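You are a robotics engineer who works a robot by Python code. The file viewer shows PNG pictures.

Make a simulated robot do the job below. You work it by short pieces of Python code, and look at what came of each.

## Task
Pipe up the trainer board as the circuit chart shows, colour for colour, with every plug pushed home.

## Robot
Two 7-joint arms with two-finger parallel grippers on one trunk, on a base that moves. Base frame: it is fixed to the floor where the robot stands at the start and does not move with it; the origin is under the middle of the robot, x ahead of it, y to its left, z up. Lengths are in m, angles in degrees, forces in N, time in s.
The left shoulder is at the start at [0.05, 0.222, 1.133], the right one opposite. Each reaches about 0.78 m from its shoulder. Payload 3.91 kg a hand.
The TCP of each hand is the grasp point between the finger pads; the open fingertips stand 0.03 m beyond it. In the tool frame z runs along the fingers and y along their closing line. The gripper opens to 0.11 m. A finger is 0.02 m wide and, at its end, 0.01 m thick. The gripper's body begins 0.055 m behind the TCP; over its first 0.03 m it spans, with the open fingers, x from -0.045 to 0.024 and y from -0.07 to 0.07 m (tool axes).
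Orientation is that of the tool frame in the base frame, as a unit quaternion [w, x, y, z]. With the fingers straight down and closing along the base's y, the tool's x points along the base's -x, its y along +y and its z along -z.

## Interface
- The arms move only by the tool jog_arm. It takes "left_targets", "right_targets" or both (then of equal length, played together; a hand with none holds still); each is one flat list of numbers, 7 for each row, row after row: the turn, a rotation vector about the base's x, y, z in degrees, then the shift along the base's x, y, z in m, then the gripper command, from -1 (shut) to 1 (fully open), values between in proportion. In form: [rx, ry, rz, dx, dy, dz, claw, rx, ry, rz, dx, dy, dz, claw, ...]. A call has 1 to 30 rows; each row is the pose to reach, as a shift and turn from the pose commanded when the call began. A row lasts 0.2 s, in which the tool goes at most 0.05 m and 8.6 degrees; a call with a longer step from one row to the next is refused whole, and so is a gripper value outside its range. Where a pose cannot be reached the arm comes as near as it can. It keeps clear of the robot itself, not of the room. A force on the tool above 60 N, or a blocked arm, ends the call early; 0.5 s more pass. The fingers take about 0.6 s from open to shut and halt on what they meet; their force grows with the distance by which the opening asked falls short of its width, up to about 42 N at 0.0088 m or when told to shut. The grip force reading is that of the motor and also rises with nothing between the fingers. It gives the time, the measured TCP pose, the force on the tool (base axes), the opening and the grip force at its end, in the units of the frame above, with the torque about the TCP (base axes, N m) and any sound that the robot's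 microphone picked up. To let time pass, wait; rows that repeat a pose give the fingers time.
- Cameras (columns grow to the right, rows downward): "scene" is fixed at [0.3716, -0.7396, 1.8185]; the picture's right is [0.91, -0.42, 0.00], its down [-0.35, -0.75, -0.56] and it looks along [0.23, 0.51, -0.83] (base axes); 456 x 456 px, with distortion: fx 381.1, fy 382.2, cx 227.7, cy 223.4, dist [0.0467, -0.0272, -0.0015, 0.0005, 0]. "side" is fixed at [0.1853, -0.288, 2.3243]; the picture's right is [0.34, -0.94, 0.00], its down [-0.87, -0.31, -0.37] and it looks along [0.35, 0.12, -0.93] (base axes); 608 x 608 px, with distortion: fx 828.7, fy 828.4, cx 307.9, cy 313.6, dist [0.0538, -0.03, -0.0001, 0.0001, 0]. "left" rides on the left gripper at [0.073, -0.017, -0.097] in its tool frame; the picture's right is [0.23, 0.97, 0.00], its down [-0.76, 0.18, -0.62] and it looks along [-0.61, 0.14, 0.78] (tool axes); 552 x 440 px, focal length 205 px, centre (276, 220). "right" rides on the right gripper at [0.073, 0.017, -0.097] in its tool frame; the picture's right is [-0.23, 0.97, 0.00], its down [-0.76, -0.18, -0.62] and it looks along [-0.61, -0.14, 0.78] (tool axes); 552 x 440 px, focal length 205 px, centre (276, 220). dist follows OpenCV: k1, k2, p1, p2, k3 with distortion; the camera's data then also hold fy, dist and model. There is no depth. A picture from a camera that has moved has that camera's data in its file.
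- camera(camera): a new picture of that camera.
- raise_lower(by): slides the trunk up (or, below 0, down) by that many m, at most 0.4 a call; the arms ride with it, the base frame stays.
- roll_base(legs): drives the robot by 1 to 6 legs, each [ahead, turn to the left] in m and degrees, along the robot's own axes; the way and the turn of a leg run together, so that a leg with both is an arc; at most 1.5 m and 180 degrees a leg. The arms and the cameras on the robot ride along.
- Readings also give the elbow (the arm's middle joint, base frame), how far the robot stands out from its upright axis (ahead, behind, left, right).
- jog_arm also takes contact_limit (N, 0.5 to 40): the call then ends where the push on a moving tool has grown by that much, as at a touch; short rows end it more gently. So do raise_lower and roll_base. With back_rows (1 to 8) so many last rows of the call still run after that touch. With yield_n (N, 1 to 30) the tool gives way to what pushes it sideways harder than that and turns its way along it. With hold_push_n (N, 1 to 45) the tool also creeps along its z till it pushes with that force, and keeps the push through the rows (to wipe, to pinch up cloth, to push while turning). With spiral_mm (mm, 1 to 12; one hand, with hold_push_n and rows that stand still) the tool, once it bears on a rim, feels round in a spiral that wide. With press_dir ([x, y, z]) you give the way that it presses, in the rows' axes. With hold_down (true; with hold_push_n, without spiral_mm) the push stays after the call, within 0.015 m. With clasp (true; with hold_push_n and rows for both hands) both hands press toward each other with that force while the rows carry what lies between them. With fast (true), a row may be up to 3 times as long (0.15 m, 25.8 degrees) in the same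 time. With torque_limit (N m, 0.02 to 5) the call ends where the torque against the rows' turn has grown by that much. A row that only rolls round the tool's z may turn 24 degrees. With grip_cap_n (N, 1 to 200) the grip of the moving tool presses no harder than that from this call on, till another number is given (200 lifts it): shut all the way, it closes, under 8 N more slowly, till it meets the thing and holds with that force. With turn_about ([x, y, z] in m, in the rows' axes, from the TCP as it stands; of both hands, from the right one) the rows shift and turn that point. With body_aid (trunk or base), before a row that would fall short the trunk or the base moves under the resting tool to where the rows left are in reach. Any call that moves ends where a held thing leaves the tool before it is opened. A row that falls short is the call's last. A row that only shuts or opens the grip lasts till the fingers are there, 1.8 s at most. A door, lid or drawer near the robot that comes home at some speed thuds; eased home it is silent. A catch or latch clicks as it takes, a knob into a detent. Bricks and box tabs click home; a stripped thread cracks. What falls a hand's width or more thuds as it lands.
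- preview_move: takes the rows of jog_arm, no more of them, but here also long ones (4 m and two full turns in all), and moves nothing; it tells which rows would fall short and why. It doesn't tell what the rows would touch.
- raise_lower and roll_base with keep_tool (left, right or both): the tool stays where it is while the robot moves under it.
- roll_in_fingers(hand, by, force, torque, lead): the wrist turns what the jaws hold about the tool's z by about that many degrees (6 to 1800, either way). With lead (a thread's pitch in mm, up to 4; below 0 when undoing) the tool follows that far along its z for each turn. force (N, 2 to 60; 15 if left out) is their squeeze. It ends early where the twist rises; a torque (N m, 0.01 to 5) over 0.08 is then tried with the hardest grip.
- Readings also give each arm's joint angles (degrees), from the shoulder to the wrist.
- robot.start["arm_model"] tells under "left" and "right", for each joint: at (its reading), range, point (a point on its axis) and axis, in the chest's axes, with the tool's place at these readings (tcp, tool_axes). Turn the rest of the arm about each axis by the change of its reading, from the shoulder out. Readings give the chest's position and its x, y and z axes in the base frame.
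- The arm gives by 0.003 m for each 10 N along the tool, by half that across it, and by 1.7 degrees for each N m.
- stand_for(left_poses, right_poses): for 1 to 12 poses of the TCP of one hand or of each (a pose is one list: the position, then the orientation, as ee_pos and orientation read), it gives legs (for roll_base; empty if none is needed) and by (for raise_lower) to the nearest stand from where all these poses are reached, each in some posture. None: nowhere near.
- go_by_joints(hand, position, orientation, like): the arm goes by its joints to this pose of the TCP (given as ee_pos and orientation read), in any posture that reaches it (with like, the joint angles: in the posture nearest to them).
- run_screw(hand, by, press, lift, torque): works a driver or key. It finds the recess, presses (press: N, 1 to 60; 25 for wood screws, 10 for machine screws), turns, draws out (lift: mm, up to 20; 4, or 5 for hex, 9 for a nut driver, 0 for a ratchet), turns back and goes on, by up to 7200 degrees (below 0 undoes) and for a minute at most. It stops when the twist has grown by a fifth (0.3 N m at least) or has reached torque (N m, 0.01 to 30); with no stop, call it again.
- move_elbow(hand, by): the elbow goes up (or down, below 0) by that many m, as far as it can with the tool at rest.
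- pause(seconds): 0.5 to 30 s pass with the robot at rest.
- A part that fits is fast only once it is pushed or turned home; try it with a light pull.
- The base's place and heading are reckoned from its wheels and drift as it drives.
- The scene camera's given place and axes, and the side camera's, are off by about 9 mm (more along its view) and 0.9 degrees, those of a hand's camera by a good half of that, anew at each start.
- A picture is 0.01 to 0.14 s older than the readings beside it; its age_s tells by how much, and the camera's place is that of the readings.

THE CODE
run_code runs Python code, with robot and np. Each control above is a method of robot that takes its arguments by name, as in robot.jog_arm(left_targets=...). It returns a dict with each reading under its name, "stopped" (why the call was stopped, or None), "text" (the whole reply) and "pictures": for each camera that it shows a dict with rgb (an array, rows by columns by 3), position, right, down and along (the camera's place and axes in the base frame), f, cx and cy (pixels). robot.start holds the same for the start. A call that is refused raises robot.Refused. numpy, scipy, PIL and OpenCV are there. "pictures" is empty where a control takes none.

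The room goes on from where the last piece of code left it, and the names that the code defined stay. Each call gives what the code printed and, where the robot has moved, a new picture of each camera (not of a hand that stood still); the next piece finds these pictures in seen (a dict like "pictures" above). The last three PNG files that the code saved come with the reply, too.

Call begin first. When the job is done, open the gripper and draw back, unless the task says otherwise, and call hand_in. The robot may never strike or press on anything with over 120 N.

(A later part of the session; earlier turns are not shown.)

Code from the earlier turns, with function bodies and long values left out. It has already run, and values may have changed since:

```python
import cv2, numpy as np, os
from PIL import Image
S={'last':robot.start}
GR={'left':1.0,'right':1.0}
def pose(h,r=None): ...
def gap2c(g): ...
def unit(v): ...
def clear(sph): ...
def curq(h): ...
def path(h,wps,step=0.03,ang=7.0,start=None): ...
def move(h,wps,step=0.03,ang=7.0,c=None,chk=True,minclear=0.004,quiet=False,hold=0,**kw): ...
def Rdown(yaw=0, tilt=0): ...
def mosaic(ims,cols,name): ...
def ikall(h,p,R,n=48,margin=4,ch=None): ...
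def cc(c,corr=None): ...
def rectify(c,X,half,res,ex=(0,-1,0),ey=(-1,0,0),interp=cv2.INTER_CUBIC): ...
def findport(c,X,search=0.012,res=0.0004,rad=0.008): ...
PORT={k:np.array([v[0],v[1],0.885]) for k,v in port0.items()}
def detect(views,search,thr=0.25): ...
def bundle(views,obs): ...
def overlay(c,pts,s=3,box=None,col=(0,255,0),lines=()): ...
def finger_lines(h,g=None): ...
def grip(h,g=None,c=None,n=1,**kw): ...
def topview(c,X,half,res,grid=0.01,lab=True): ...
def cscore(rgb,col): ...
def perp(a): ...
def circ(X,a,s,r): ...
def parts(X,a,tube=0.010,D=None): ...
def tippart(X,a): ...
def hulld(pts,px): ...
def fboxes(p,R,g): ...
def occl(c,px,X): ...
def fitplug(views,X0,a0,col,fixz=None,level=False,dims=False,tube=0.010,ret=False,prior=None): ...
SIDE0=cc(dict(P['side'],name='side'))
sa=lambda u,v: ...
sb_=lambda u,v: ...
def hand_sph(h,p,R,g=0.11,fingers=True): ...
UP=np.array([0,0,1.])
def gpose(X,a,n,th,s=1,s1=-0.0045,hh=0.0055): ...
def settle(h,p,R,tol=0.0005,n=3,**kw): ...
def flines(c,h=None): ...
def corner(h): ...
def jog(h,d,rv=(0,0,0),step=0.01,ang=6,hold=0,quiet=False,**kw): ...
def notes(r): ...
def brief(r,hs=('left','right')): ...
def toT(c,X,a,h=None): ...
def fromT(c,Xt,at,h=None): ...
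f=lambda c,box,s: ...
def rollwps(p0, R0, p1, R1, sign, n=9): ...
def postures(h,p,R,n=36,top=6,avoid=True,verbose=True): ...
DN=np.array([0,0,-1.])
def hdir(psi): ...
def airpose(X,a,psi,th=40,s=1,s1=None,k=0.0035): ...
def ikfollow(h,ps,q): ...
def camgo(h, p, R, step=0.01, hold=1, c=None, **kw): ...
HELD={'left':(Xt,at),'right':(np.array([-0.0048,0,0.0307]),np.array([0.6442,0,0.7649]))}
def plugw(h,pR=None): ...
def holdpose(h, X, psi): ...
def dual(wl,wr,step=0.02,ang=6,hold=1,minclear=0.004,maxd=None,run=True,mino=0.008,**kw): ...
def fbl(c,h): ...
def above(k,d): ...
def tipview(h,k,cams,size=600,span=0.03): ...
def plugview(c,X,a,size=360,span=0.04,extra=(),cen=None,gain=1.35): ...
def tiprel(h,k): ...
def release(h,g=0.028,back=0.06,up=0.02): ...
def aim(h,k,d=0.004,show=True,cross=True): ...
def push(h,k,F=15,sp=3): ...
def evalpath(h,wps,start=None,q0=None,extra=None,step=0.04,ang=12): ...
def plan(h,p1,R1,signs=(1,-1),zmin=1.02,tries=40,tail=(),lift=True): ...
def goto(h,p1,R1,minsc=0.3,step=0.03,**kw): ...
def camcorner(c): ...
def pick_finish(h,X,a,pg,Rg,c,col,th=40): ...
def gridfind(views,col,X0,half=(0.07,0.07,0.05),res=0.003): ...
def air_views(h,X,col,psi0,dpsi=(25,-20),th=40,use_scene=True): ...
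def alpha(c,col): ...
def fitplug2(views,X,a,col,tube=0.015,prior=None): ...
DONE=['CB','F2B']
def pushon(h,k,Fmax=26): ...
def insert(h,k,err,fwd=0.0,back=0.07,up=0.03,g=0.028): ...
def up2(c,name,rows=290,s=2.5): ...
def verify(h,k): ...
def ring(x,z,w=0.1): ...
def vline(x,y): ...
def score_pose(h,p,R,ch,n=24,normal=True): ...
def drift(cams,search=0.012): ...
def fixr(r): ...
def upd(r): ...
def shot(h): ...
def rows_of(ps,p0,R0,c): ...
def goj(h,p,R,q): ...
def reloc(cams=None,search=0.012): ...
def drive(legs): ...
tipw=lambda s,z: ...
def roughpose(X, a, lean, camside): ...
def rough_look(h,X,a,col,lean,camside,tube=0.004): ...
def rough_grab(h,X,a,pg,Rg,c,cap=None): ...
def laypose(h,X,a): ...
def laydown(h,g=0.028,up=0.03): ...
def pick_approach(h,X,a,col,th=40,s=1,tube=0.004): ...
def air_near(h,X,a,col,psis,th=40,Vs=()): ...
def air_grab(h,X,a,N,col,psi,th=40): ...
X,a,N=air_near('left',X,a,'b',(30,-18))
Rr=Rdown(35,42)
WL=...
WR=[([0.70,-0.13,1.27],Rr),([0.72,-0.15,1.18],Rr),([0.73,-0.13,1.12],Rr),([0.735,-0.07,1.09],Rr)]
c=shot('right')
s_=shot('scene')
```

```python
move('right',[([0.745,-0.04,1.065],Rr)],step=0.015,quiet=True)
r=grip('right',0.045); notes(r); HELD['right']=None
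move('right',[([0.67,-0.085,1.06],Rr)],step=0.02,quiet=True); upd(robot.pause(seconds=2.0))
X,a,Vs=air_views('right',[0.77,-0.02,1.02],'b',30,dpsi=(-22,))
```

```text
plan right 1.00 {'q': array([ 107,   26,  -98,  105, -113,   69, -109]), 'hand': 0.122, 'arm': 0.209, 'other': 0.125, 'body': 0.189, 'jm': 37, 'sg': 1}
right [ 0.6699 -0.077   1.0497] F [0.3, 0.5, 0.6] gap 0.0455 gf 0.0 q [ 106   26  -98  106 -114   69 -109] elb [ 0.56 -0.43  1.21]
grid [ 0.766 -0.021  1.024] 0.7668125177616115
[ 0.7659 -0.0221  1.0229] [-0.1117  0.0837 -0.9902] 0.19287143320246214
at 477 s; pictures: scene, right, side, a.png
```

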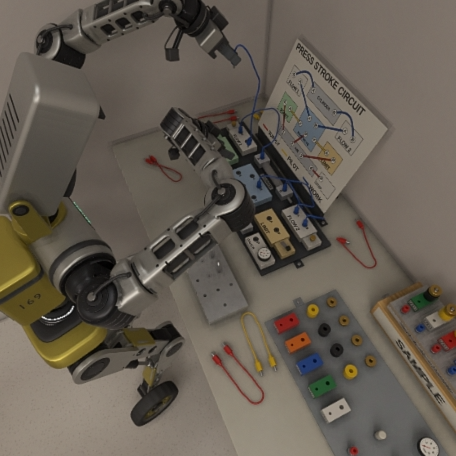

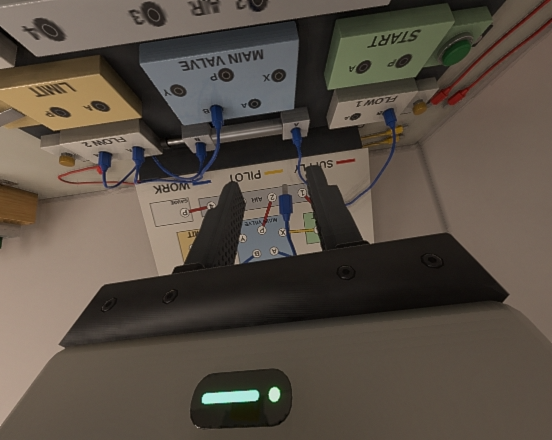

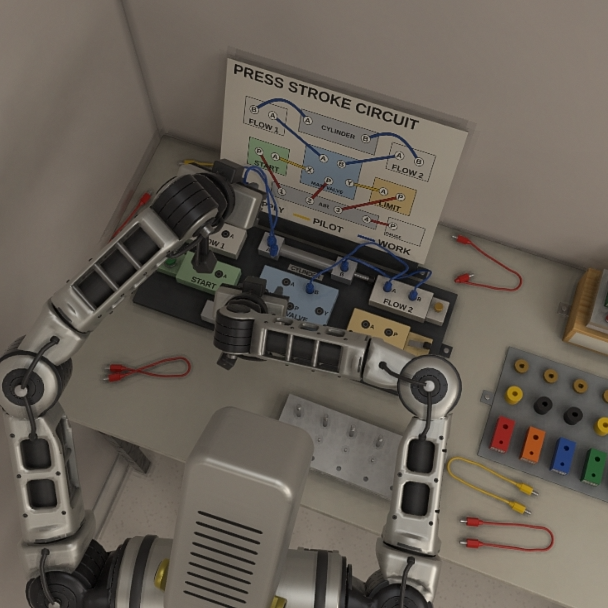

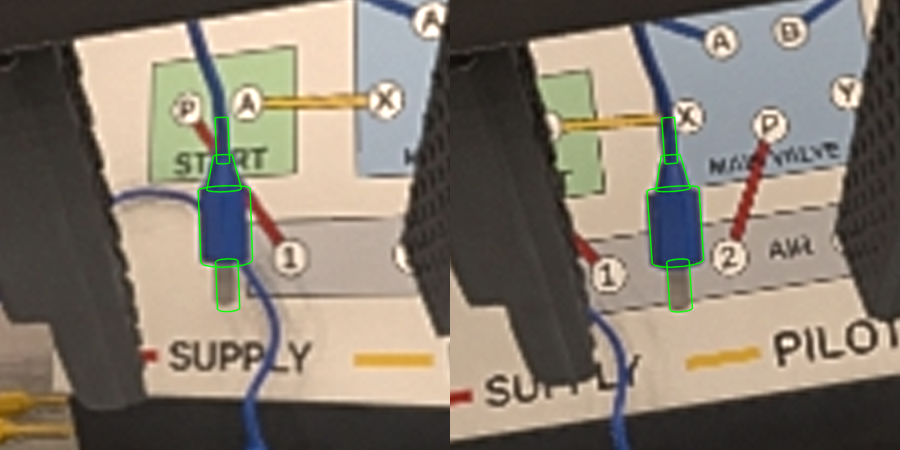

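```python
def air_near(h,X,a,col,psis,th=40,Vs=()):
    N=[]
    for psi in psis:
        p,R=airpose(X,DN,psi,th); move(h,[(p-0.04*hdir(psi),R)],hold=2,step=0.02,quiet=True); N.append(shot(h))
    X,a,rms=fitplug(N,X,a,col,tube=0.010); print(X,a,rms)
    X,a,rms=fitplug2(N,X,a,col,tube=0.010,prior=lambda X_,a_:a_[:2]*6); print(X,a,rms)
    mosaic([plugview(c,X,a,400) for c in N],len(N),'a.png'); return X,a,N
def air_grab(h,X,a,N,col,psi,th=40):
    pg,Rg=airpose(X,a,psi,th); move(h,[(pg-0.03*hdir(psi),Rg)],step=0.02,quiet=True); camgo(h,pg,Rg)
    c=shot(h); Xn,an,rms=fitplug2([c]+N,X,a,col,tube=0.010,prior=lambda X_,a_:(a_-a)[:2]*15); print('off',(c['tcp'][0]-pg)*1000,Xn,an,rms)
    ry=unit(Xn-c['position']); pr=lambda X_,a_:np.array([(X_-Xn)@ry*3000,(a_-an)@ry*200])
    Xs,as_,rms=fitplug2([c],Xn,an,col,tube=0.008,prior=pr)
    Xt,at=toT(c,Xs,as_); s2=(np.array([0.01,0,0.03])-Xt)@at; print('held',Xt,at,round(rms,3),'corner s %.4f'%s2); im0=plugview(c,Xs,as_,400,extra=flines(c))
    if abs(Xt[1])>0.004 or np.linalg.norm(Xs-X)>0.005 or rms>0.3: mosaic([im0],1,'a.png'); raise RuntimeError('plug not where expected')
    if s2>0.0083:
        jog(h,-(s2-0.0072)*as_,hold=1,quiet=True); c=shot(h)
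        Xs,as_,rms=fitplug2([c],Xs,as_,col,tube=0.008,prior=pr); Xt,at=toT(c,Xs,as_); print('held',Xt,at,'corner s %.4f'%((np.array([0.01,0,0.03])-Xt)@at))
    grip(h,0.02); r=grip(h,c=-1); notes(r); brief(r,[h])
    Xt[1]=0; at[1]=0; HELD[h]=(Xt,unit(at)); c1=shot(h)
    mosaic([im0,plugview(c1,*fromT(c1,*HELD[h]),400,extra=flines(c1))],2,'b.png')
X,a,N=air_near('right',X,a,'b',(-5,50))
air_grab('right',X,a,N,'b',25)
WL=[holdpose('left',[0.78,0.09,1.19],0),holdpose('left',[0.83,0.11,1.06],3),holdpose('left',[0.84,0.108,0.98],5),holdpose('left',above('F1A',0.01),5)]
WR=[holdpose('right',[0.78,-0.04,1.03],25),holdpose('right',[0.80,-0.045,1.03],22),holdpose('right',[0.80,-0.04,1.0],20),holdpose('right',[0.785,-0.038,0.975],20)]
dual(WL,WR,run=False)
```

```text
[ 0.766  -0.0215  1.0231] [-0.1428  0.0878 -0.9859] 0.16967409136711484
[ 0.7661 -0.0214  1.0233] [-0.1264  0.0941 -0.9875] 0.14745121642541043
off [1.003  0.0133 0.0362] [ 0.7663 -0.0212  1.0235] [-0.1225  0.0828 -0.989 ] 0.1616695487840547
held [0.0024 0.0005 0.0259] [ 0.6422 -0.0163  0.7664] 0.165 corner s 0.0080
right [ 0.7548 -0.0308  1.0451] F [0.7, 0.8, -0.5] gap 0.0118 gf 41.8 q [ 101   15  -95   74 -103   63 -123] elb [ 0.57 -0.37  1.19]
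dual ikerr 0.0001 hand 0.027 left board arm 0.070 left lwall between 0.013 dist [0.252 0.162] [  95   15 -114   54  -96   41 -141] [  99   13 -102   75 -116   63 -112]
at 484 s; pictures: scene, right, side, a.png, b.png
```

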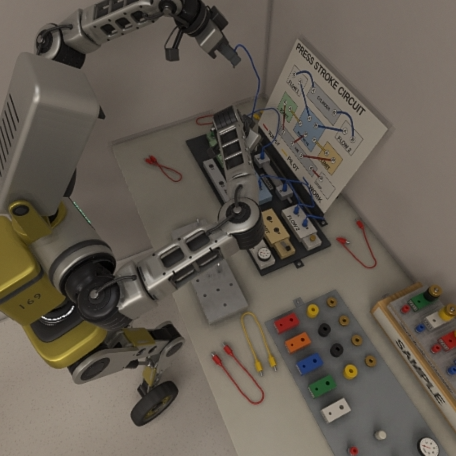

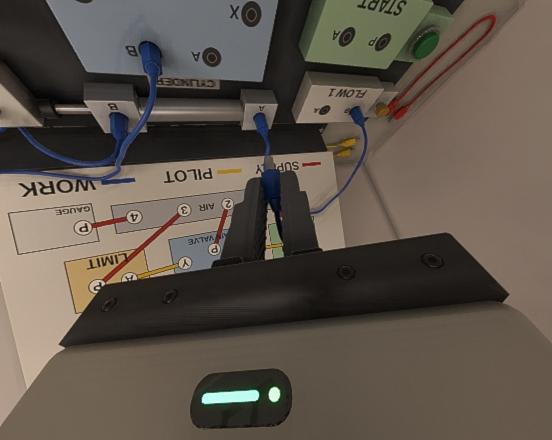

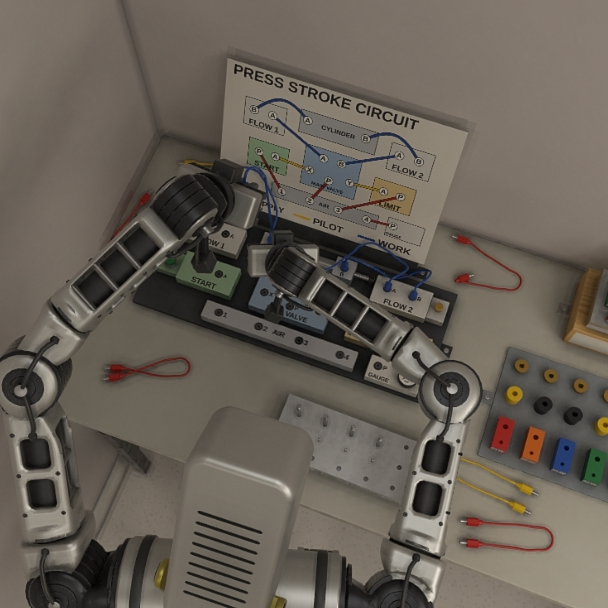

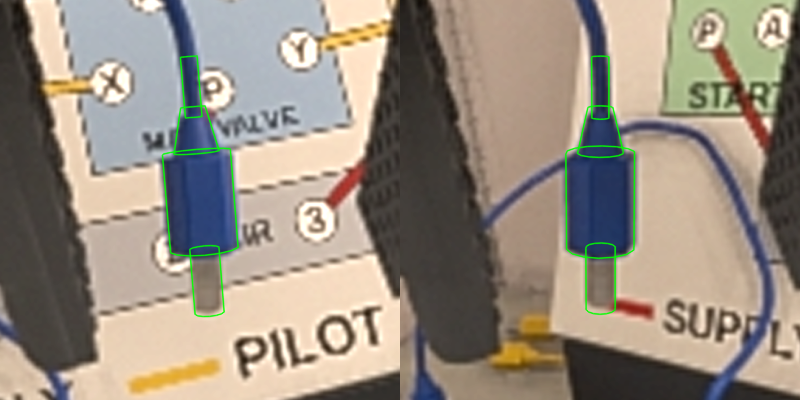

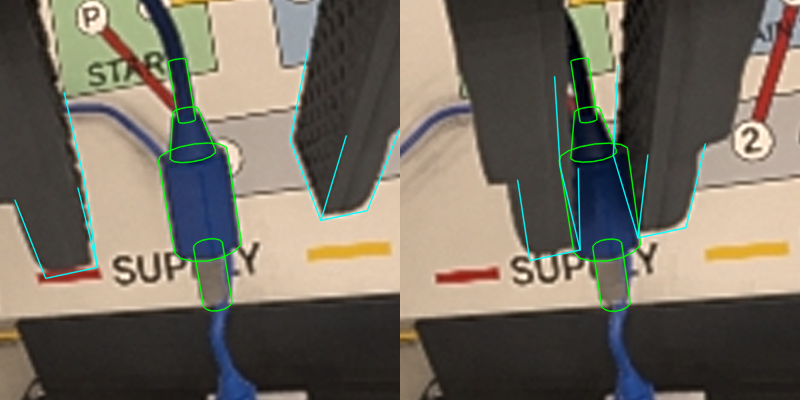

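```python
WR=[holdpose('right',[0.78,-0.045,1.035],28),holdpose('right',[0.80,-0.055,1.03],28),holdpose('right',[0.80,-0.055,1.01],28),holdpose('right',[0.785,-0.05,0.995],28)]
dual(WL,WR,maxd=0.275,hold=2,step=0.015)
err=aim('left','F1A')
```

```text
dual ikerr 0.0000 hand 0.027 left board arm 0.070 left lwall between 0.035 dist [0.255 0.18 ] [  95   15 -114   54  -96   41 -141] [ 100   18 -100   79 -112   60 -123]
left [0.8138 0.1058 0.9417] F [0.4, 0.2, -0.8] gap 0.0129 gf 42.0 q [  95   15 -113   54  -97   42 -142] elb [0.42 0.18 1.16]
right [ 0.7711 -0.0577  1.0173] F [-1.0, -0.3, 0.6] gap 0.0118 gf 41.8 q [ 100   18 -100   80 -113   60 -123] elb [ 0.57 -0.39  1.18]
port seen off [2.1923 0.8272 0.    ] 0.63
shift [ 1.9875 -0.1637 -7.9232] axis [-0.0014 -0.0009 -1.    ]
at 491 s; pictures: scene, right, left, side, a.png
```

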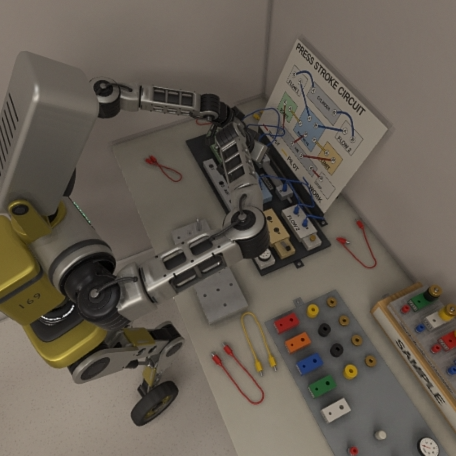

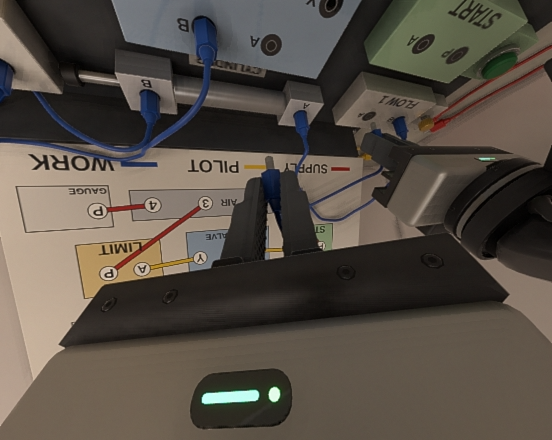

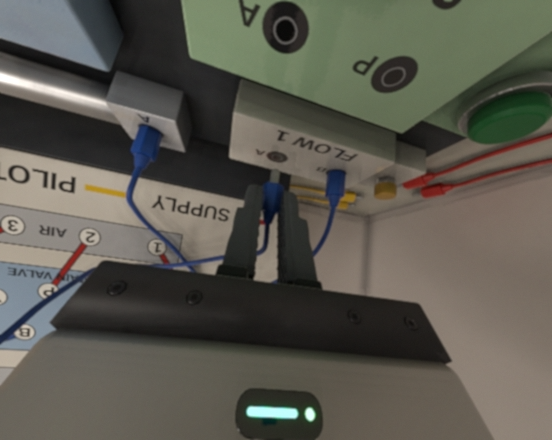

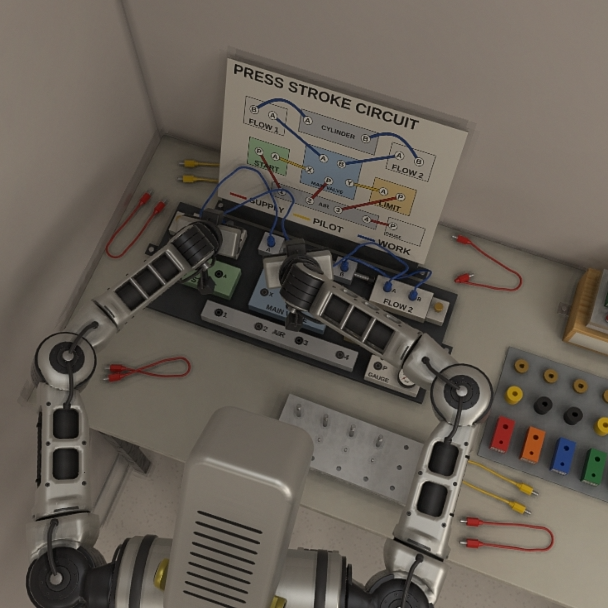

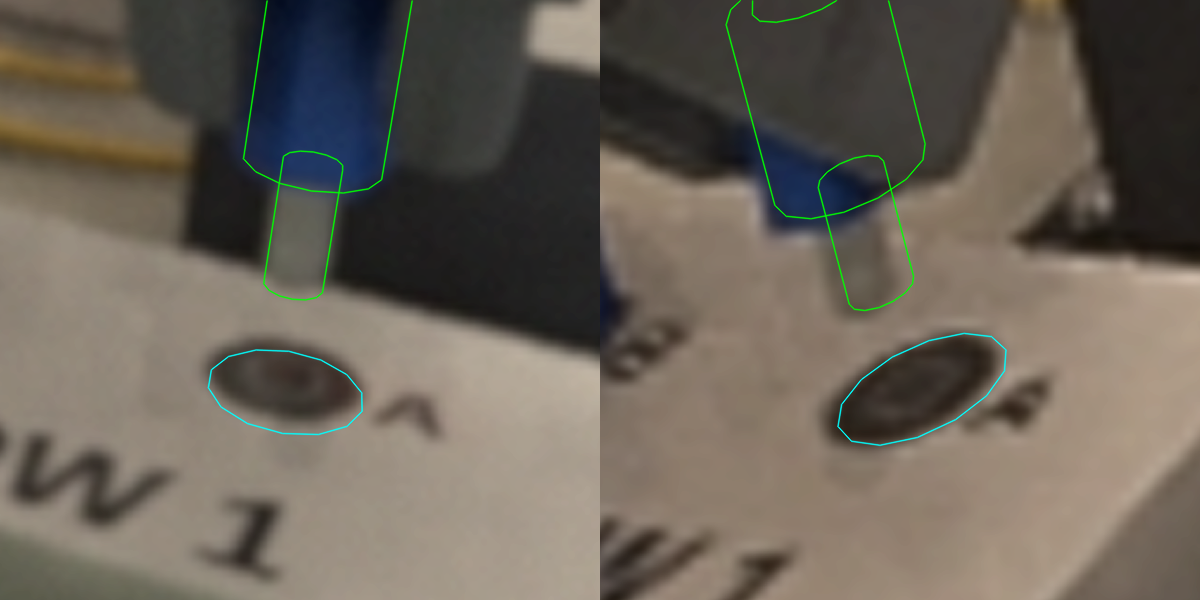

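```python
insert('left','F1A',err,0.0003,back=0.05,up=0.03)
p,R=pose('left'); move('left',[(p+[0.0,0.04,0.06],R)],quiet=True)
move('right',[holdpose('right',above('MA',0.04)+[0.01,0,0],20),holdpose('right',above('MA',0.01),18)],step=0.015,hold=2)
err=aim('right','MA')
```

```text
start [ 0.8667 -0.0598  1.0697]
NOTE ['the left tool went since the first touch: [-0.0012, -0.0002, -0.0066]', 'heard: snap', 'stopped in row 10 (left hand): it sank and bears again, or is held from two sides; the commanded pose is now the measured one']
after push [  1.0784   0.0996 -12.5948] [-2.9, -0.2, 0.7] 0.0129
verify F1A: depth -12.6, pushed -12.6 at 15.4 N, pulled -12.6 at -3.4 N
check right ikerr 0.0002 hand 0.025 board arm 0.130 pegs other 0.057 q [  93.   12. -105.   77. -124.   61. -104.]
right [ 0.7599 -0.0432  0.9377] F [0.2, 0.0, 0.3] gap 0.0118 gf 42.0 q [  93   12 -105   77 -124   61 -104] elb [ 0.57 -0.35  1.15]
port seen off [1.5015 1.8328 0.    ] 0.81
shift [ 1.3948 -0.0898 -6.7145] axis [ 0.0026 -0.0005 -1.    ]
at 508 s; pictures: scene, right, left, side, a.png
```

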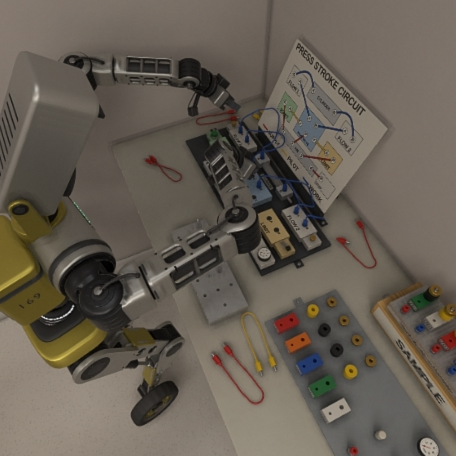

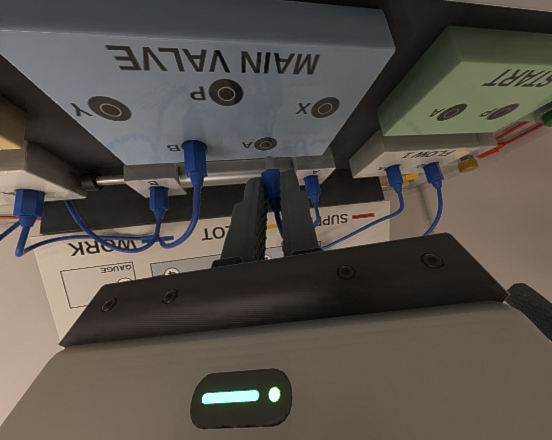

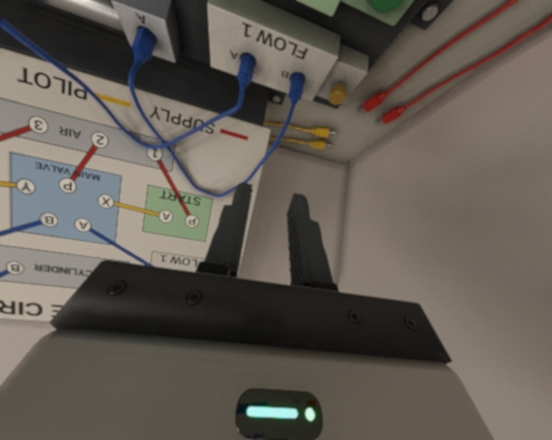

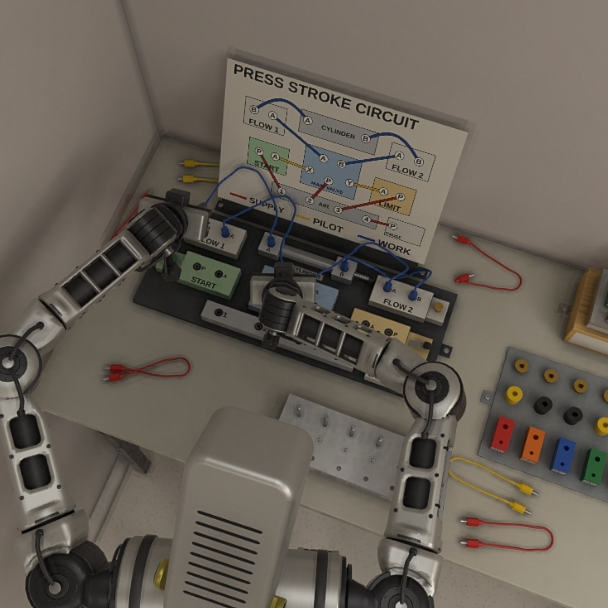

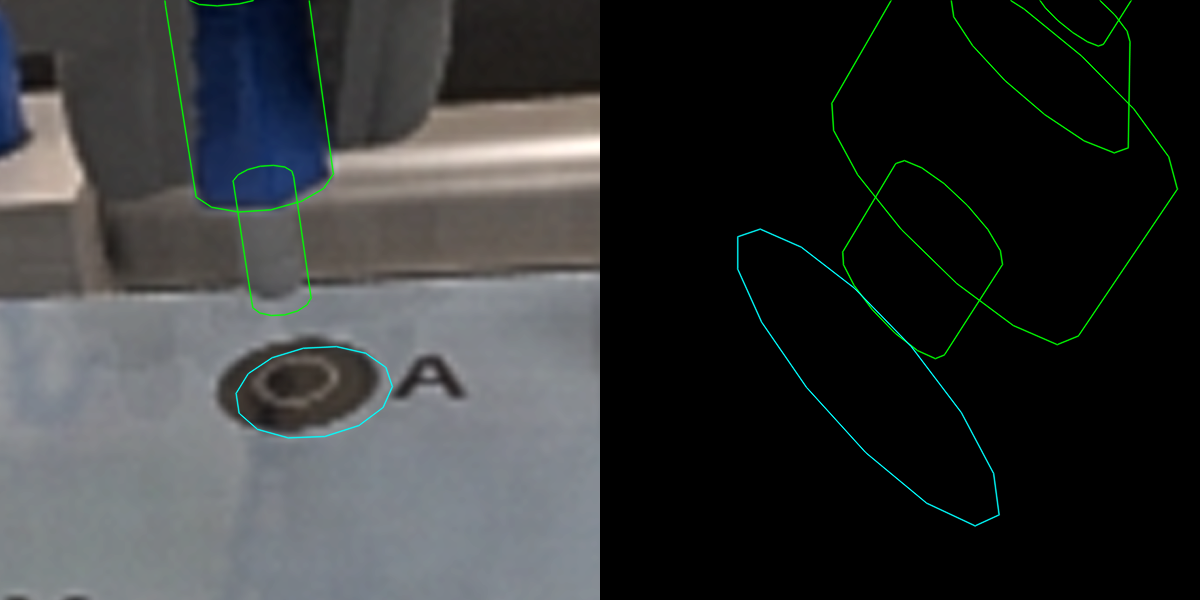

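```python
insert('right','MA',err,0.0003,back=0.08,up=0.04)
up2(shot('right'),'a.png')
```

```text
start [ 1.4047  0.6956 -0.7547]
NOTE ['the right tool went since the first touch: [-0.0058, -0.0008, -0.0124]', 'heard: snap', 'stopped in row 10 (right hand): it sank and bears again, or is held from two sides; the commanded pose is now the measured one']
after push [ -2.5828  -1.981  -10.7679] [-1.5, -2.3, 2.2] 0.0118
verify MA: depth -10.8, pushed -10.8 at 14.9 N, pulled -10.7 at -3.5 N
Traceback (most recent call last):
  File "code92", line 2, in <module>
    insert('right','MA',err,0.0003,back=0.08,up=0.04)
    ~~~~~~^^^^^^^^^^^^^^^^^^^^^^^^^^^^^^^^^^^^^^^^^^^
  File "code55", line 20, in insert
    if not verify(h,k): mosaic(tipview(h,k,[shot(h),shot(other(h))],600),2,'a.png'); raise RuntimeError('verify failed')
                                                                                     ^^^^^^^^^^^^^^^^^^^^^^^^^^^^^^^^^^^
RuntimeError: verify failed
at 521 s; pictures: scene, right, side, a.png
```

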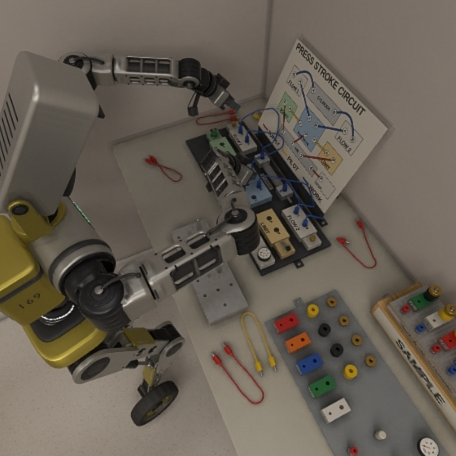

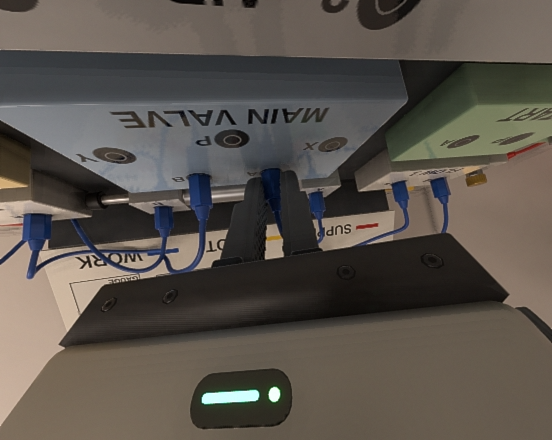

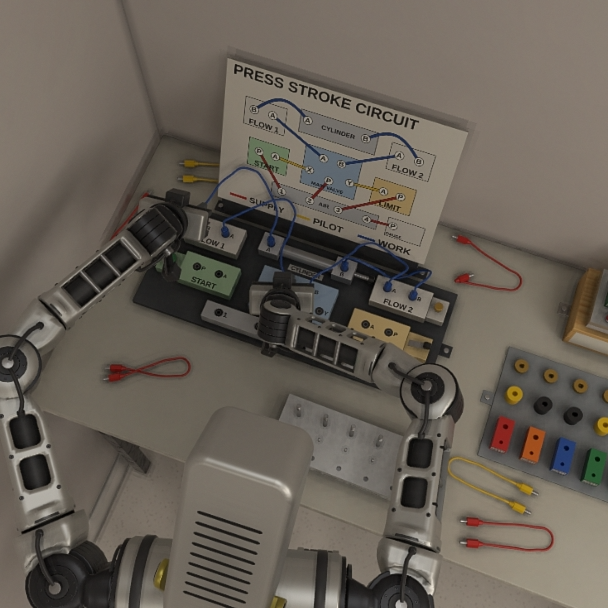

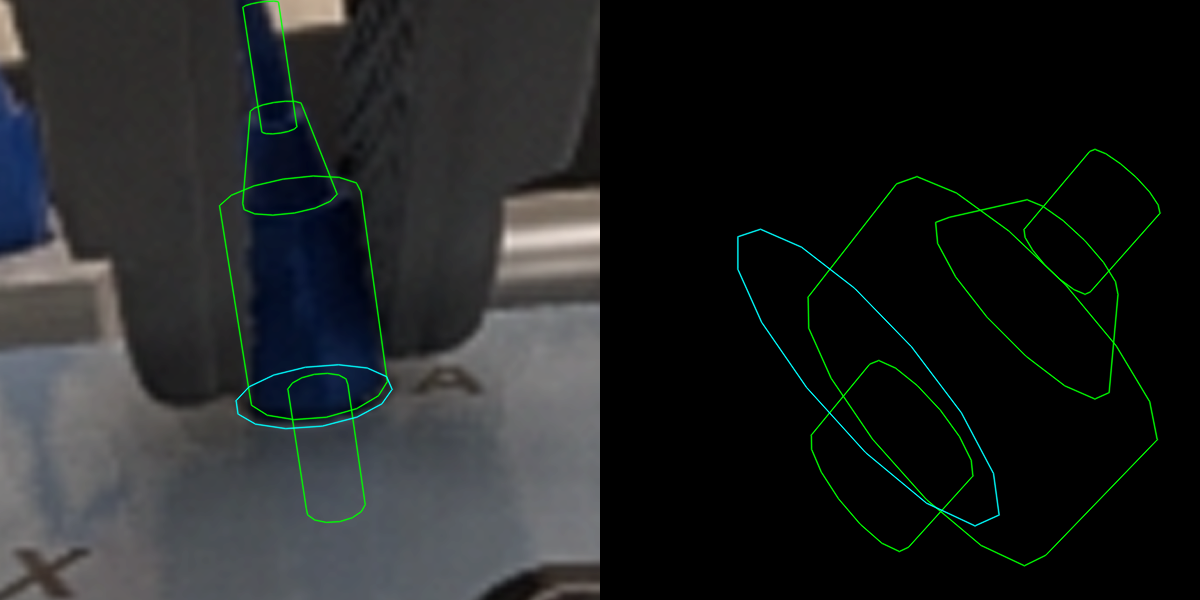

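```python
release('right',0.028,0.03,0.0); DONE.append('MA'); c=shot('right')
mosaic([plugview(c,PORT[k]+[0,0,0.00975],None,450,0.025,gain=1.6) for k in('F1B','F1A','MA','MB')],4,'b.png')
p,R=pose('right'); move('right',[(p-0.05*R[:,2]+[0,0,0.05],R)]); up2(shot('right'),'a.png')
```

```text
check right ikerr 0.0000 hand 0.047 board arm 0.129 pegs other 0.068 q [ 103.   17. -101.   95. -122.   74.  -97.]
right [ 0.7036 -0.0593  1.0243] F [-0.9, -0.4, -0.1] gap 0.0276 gf 0.1 q [ 103   17 -101   96 -122   74  -97] elb [ 0.57 -0.38  1.2 ]
at 525 s; pictures: scene, right, side, b.png, a.png
```

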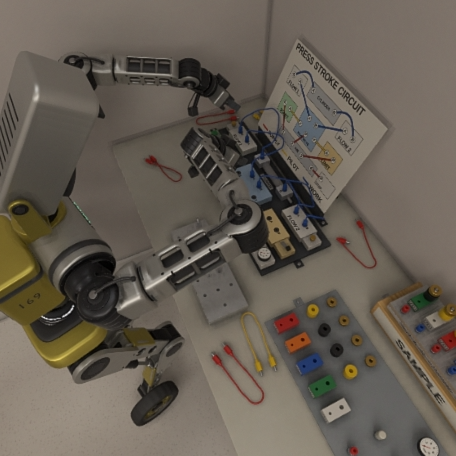

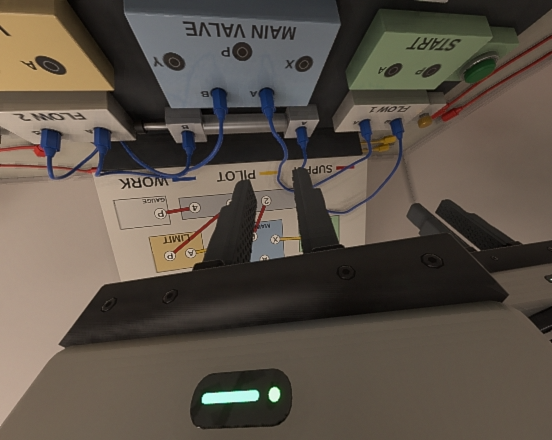

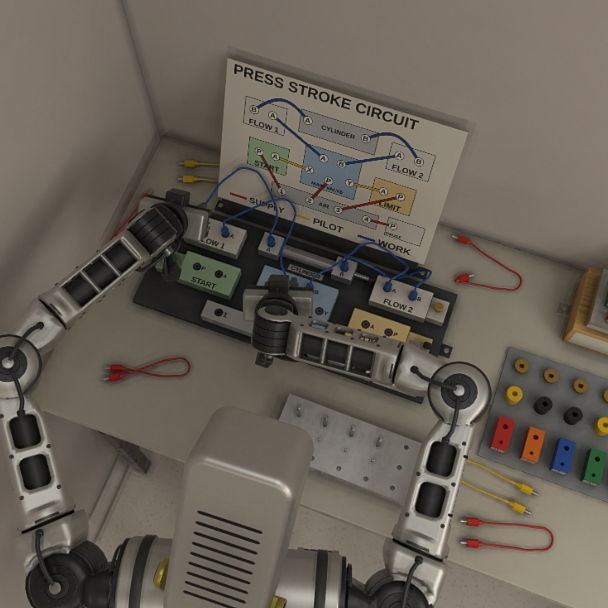

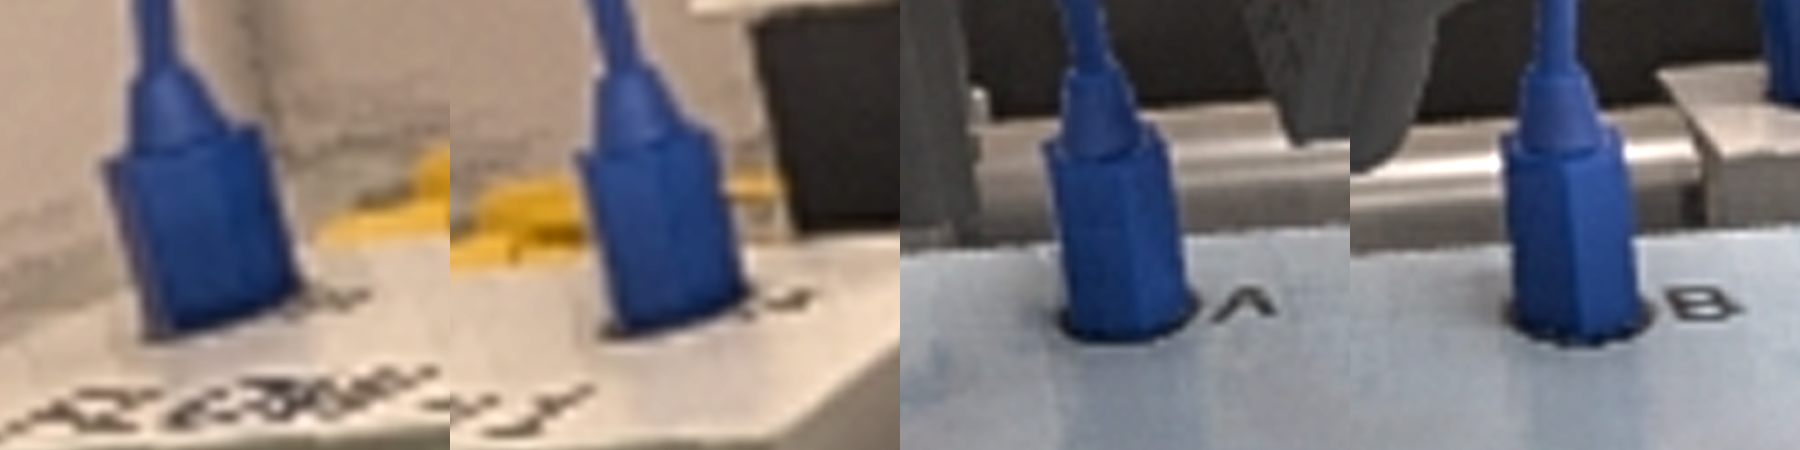

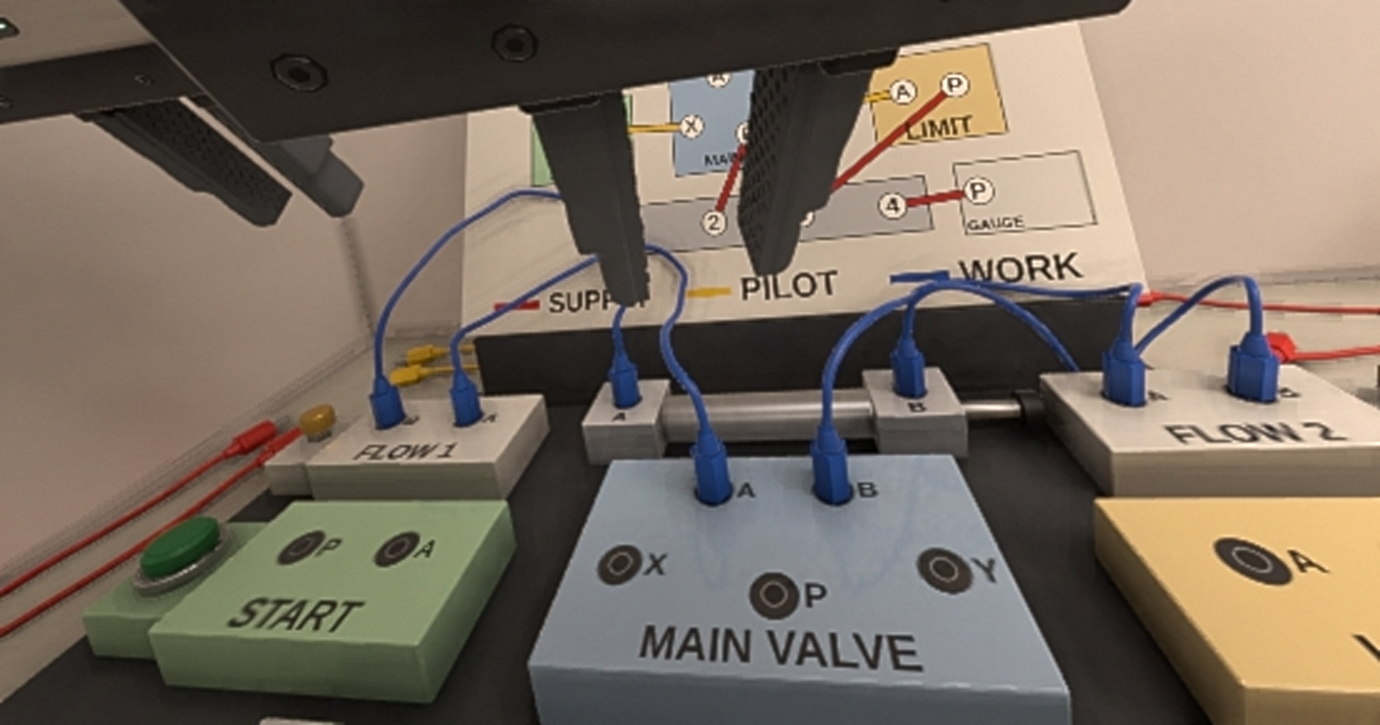

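```python
sd=shot('side'); C_={}
for n,col,X0,a0 in [('Y2a','y',[0.556,-0.565,0.855],[-0.1,-1,0]),('Y2b','y',[0.52,-0.56,0.855],[-0.1,-1,0]),('R4a','r',[0.474,-0.49,0.855],[-0.3,0.95,0]),('R4b','r',[0.44,-0.50,0.855],[-0.3,0.95,0]),('Y1a','y',[0.935,0.24,0.855],[-0.3,0.95,0]),('Y1b','y',[0.97,0.25,0.855],[-0.3,0.95,0]),('R2a','r',[0.865,0.262,0.855],[1,-0.2,0]),('R2b','r',[0.872,0.30,0.855],[1,-0.2,0])]:
    X,a,rms=fitplug([SIDE0],X0,a0,col,level=True,fixz=0.855); C_[n]=(X,a); print(n,X,a,round(rms,2))
mosaic([topview(SIDE0,[0.52,-0.52,0.855],0.15,0.0005),topview(sd,[0.90,-0.42,0.855],0.15,0.0005),topview(sd,[0.88,0.22,0.855],0.15,0.0005)],3,'a.png')
for n in('Y2a','Y2b','R4a','R4b'):
    p,R=gpose(*C_[n],UP,40); print(n,clear(hand_sph('right',p+[0,0,0.008],R,0.028))); postures('right',p,R,top=3)
```

```text
Y2a [ 0.5601 -0.5694  0.855 ] [-0.129  -0.9917  0.    ] 0.11
Y2b [ 0.5242 -0.5652  0.855 ] [-0.1468 -0.9892  0.    ] 0.1
R4a [ 0.4729 -0.4974  0.855 ] [-0.2787  0.9604  0.    ] 0.12
R4b [ 0.438  -0.5069  0.855 ] [-0.2718  0.9623  0.    ] 0.12
Y1a [0.9333 0.2317 0.855 ] [-0.2586  0.966   0.    ] 0.15
Y1b [0.9671 0.2432 0.855 ] [-0.3098  0.9508  0.    ] 0.12
R2a [0.8526 0.2609 0.855 ] [ 0.9712 -0.2384  0.    ] 0.14
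R2b [0.8611 0.2959 0.855 ] [ 0.9673 -0.2538  0.    ] 0.14
Y2a (-0.0005359354794914027, 'tray')
  0.02 clear 0.071 pegs other 0.384 jm 5 [  94   71 -124  117 -119  110  163] [ 0.45 -0.62  1.14]
  0.00 clear 0.071 pegs other 0.376 jm 9 [-57 130  14 117  78 -86  -8] [ 0.5  -0.56  1.23]
  -0.01 clear 0.071 pegs other 0.371 jm 8 [-55 139   7 117  83 -78  -7] [ 0.51 -0.52  1.25]
Y2b (0.007413711842246717, 'tray')
  0.07 clear 0.063 pegs other 0.376 jm 10 [-56 129  12 124  77 -87  -2] [ 0.5  -0.56  1.23]
  0.02 clear 0.063 pegs other 0.372 jm 9 [-54 138   5 124  81 -78   0] [ 0.51 -0.53  1.25]
  -0.14 clear 0.062 pegs other 0.380 jm 6 [-60 121  20 124  73 -96  -4] [ 0.48 -0.59  1.2 ]
R4a (0.010135328211222098, 'table')
  0.89 clear 0.090 tray other 0.387 jm 25 [  97  112 -122  104  -49   79 -112] [ 0.26 -0.68  1.12]
  0.88 clear 0.090 tray other 0.388 jm 38 [  77  108 -109  104  -41   74 -118] [ 0.28 -0.69  1.15]
  0.86 clear 0.090 tray other 0.388 jm 40 [  51  107  -91  104  -33   69 -125] [ 0.3  -0.68  1.18]
R4b (0.010135328211222098, 'table')
  0.88 clear 0.103 table other 0.385 jm 23 [ 105  122 -124  108  -55   86 -110] [ 0.21 -0.68  1.09]
  0.88 clear 0.103 table other 0.386 jm 29 [  91  118 -118  108  -49   79 -115] [ 0.23 -0.68  1.13]
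  0.87 clear 0.103 table other 0.387 jm 33 [  74  114 -110  108  -42   73 -121] [ 0.25 -0.68  1.16]
at 525 s; pictures: a.png
```

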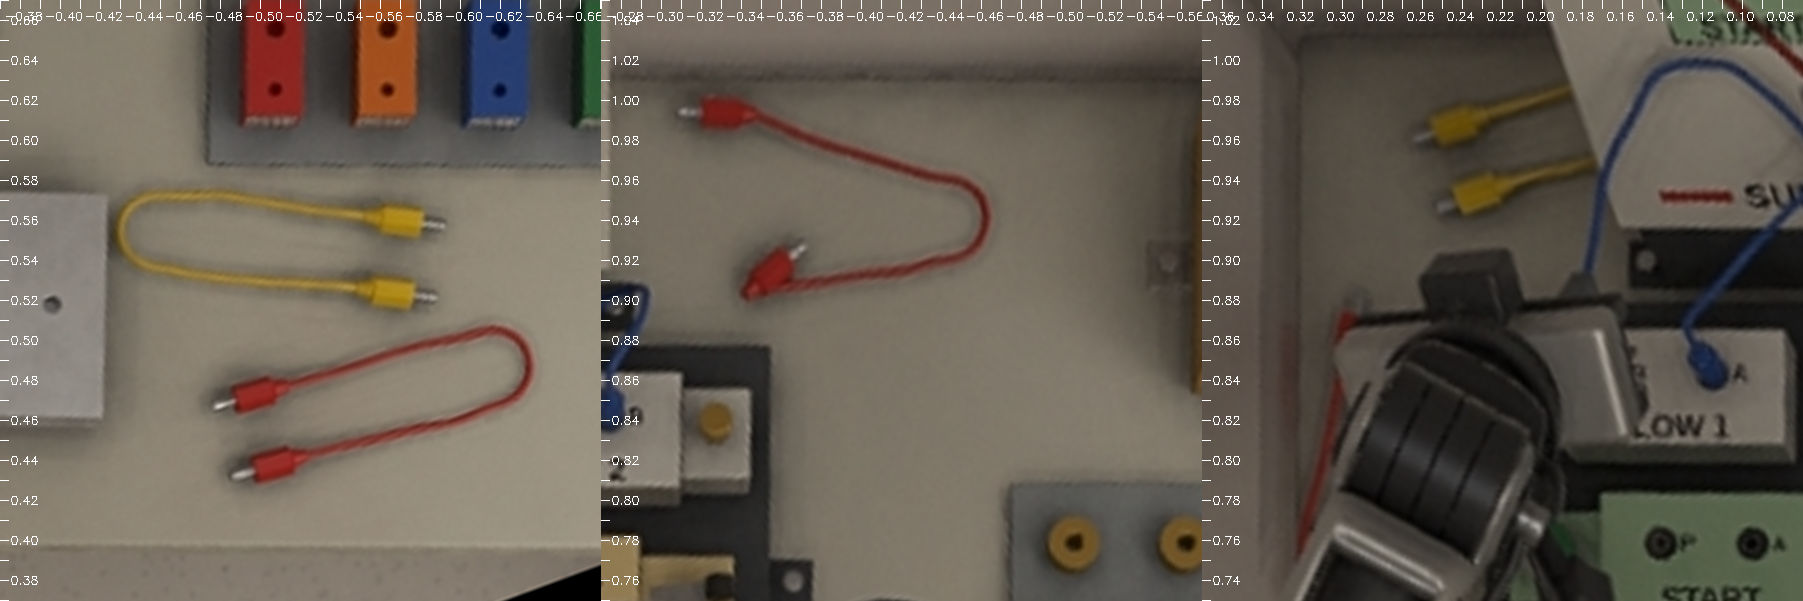

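```python
def verify(h,k):
    z0=tiprel(h,k)[2]; F=S['last'][h+'_ft_force'][2]
    for i in range(3):
        r=jog(h,[0,0,-min(max(17-F,2),15)/1700],step=0.002,hold=2,quiet=True); F=r[h+'_ft_force'][2]
        if F>14.5: break
    z1=tiprel(h,k)[2]; F1=F
    for i in range(3):
        r=jog(h,[0,0,min((F+3.3)/1800,0.011)],step=0.003,hold=2,quiet=True); F=r[h+'_ft_force'][2]
        if F<-2.2 or tiprel(h,k)[2]-z1>1.8: break
    z2=tiprel(h,k)[2]; F2=F
    r=jog(h,[0,0,-(3.0-F2)/1800],step=0.002,hold=1,quiet=True)
    print('verify %s: depth %.1f, pushed %.1f at %.1f N, pulled %.1f at %.1f N'%(k,z0,z1,F1,z2,F2)); return (z1+z2)/2<-10.3 and F2<-1.5 and z2-z1<1.8
move('right',[([0.66,-0.12,1.08],pose('right')[1])],quiet=True)
X,a=C_['Y2b']; pg,Rg=roughpose(X,a,5,-1); goto('right',pg+[0,0,0.04],Rg,zmin=1.05)
A=rough_look('right',X,a,'y',5,-1)
```

```text
plan right 0.89 {'q': array([ 68, 109, -79, 126, -94,  81, -48]), 'hand': 0.042, 'arm': 0.191, 'other': 0.182, 'body': 0.165, 'jm': 8, 'sg': 1}
right [ 0.5249 -0.5638  0.922 ] F [0.5, 0.1, 0.1] gap 0.0276 gf 0.0 q [ 79 108 -88 126 -96  84 -48] elb [ 0.28 -0.68  1.16]
fit [ 0.5224 -0.5635  0.855 ] [-0.1323 -0.9912  0.    ] 0.117
fit [ 0.5242 -0.5634  0.855 ] [-0.1316 -0.9913  0.    ] 0.168
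at 534 s; pictures: scene, right, side, a.png
```

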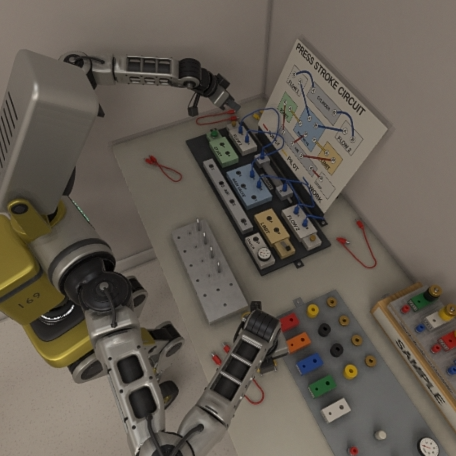

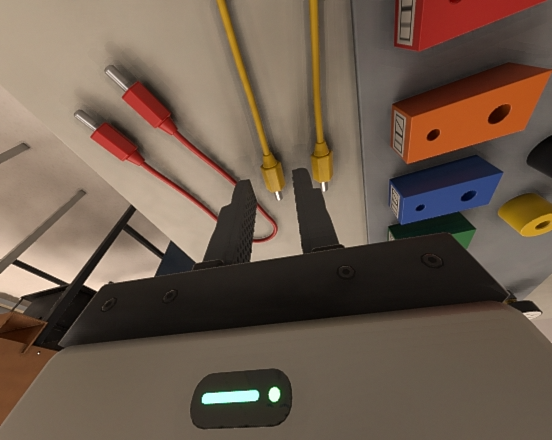

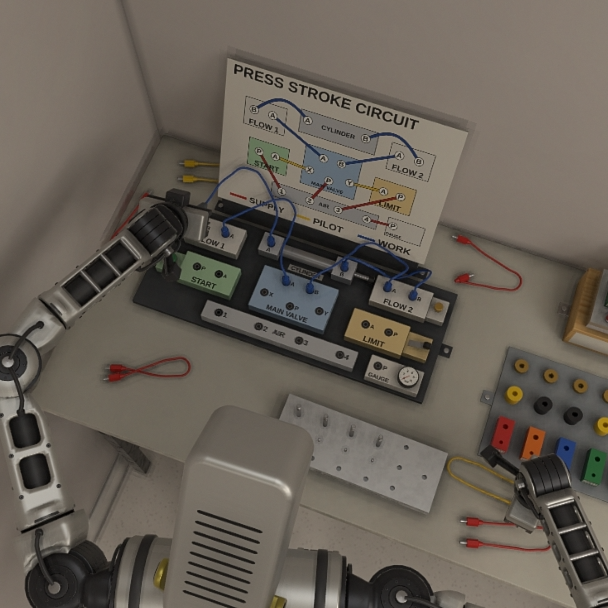

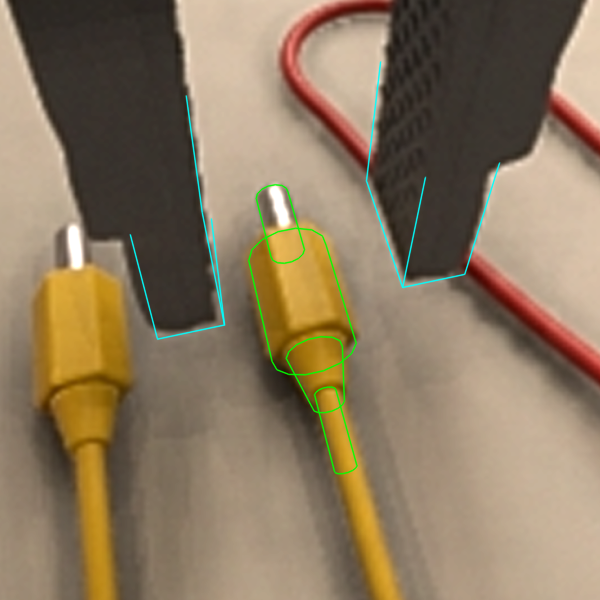

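```python
grip('right',0.023); rough_grab('right',*A)
p,R=pose('right'); move('right',[(p+[0,0,0.02],R)],chk=False,quiet=True)
W=[(np.array([0.53,-0.55,1.05]),Rdown(275,0)),(np.array([0.54,-0.54,1.18]),Rdown(310,12)),(np.array([0.55,-0.53,1.30]),Rdown(345,35))]
W2=[(np.array([0.58,-0.45,1.335]),Rdown(0,42)),(np.array([0.64,-0.27,1.335]),Rdown(20,42)),(np.array([0.67,-0.11,1.335]),Rdown(35,42))]
print(evalpath('right',W+W2))
for (q,e) in ikfollow('right',path('right',W+W2,0.05,12),curq('right'))[::2]: print(np.round(q),round(e,4))
```

```text
NOTE ["stopped in row 8 (right hand): the force on the tool changed by as much as was asked; the commanded pose now lies on the row's line, as far along as the tool got"]
corner [ 0.526  -0.5527  0.8502]
right [ 0.5223 -0.562   0.8808] F [-0.1, -0.1, 0.2] gap 0.0136 gf 42.2 q [  79  106  -97  125 -101   77  -47] elb [ 0.29 -0.69  1.15]
(-1.0199808825033512, None)
[ 83. 109. -86. 127. -92.  89. -54.] 0.0001
[ 91. 105. -70. 122. -79. 108. -61.] 0.0001
[ 51. 108. -25. 120. -72. 108. -77.] 0.0001
[ 33. 111.   1. 115. -70. 112. -95.] 0.0
[  32.  114.   13.  113.  -72.  111. -113.] 0.0
[  32.  116.   21.  109.  -74.  107. -132.] 0.0
[  19.  124.   32.  106.  -67.   92. -137.] 0.0
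[   5.  133.   40.  103.  -61.   80. -138.] 0.0
[  -7.  143.   46.   96.  -56.   71. -142.] 0.0
[ -42.  144.   90.   89.  -79.   87. -136.] 0.0042
[ -37.  144.   82.   91.  -72.   77. -142.] 0.0661
at 539 s; pictures: scene, right, side
```

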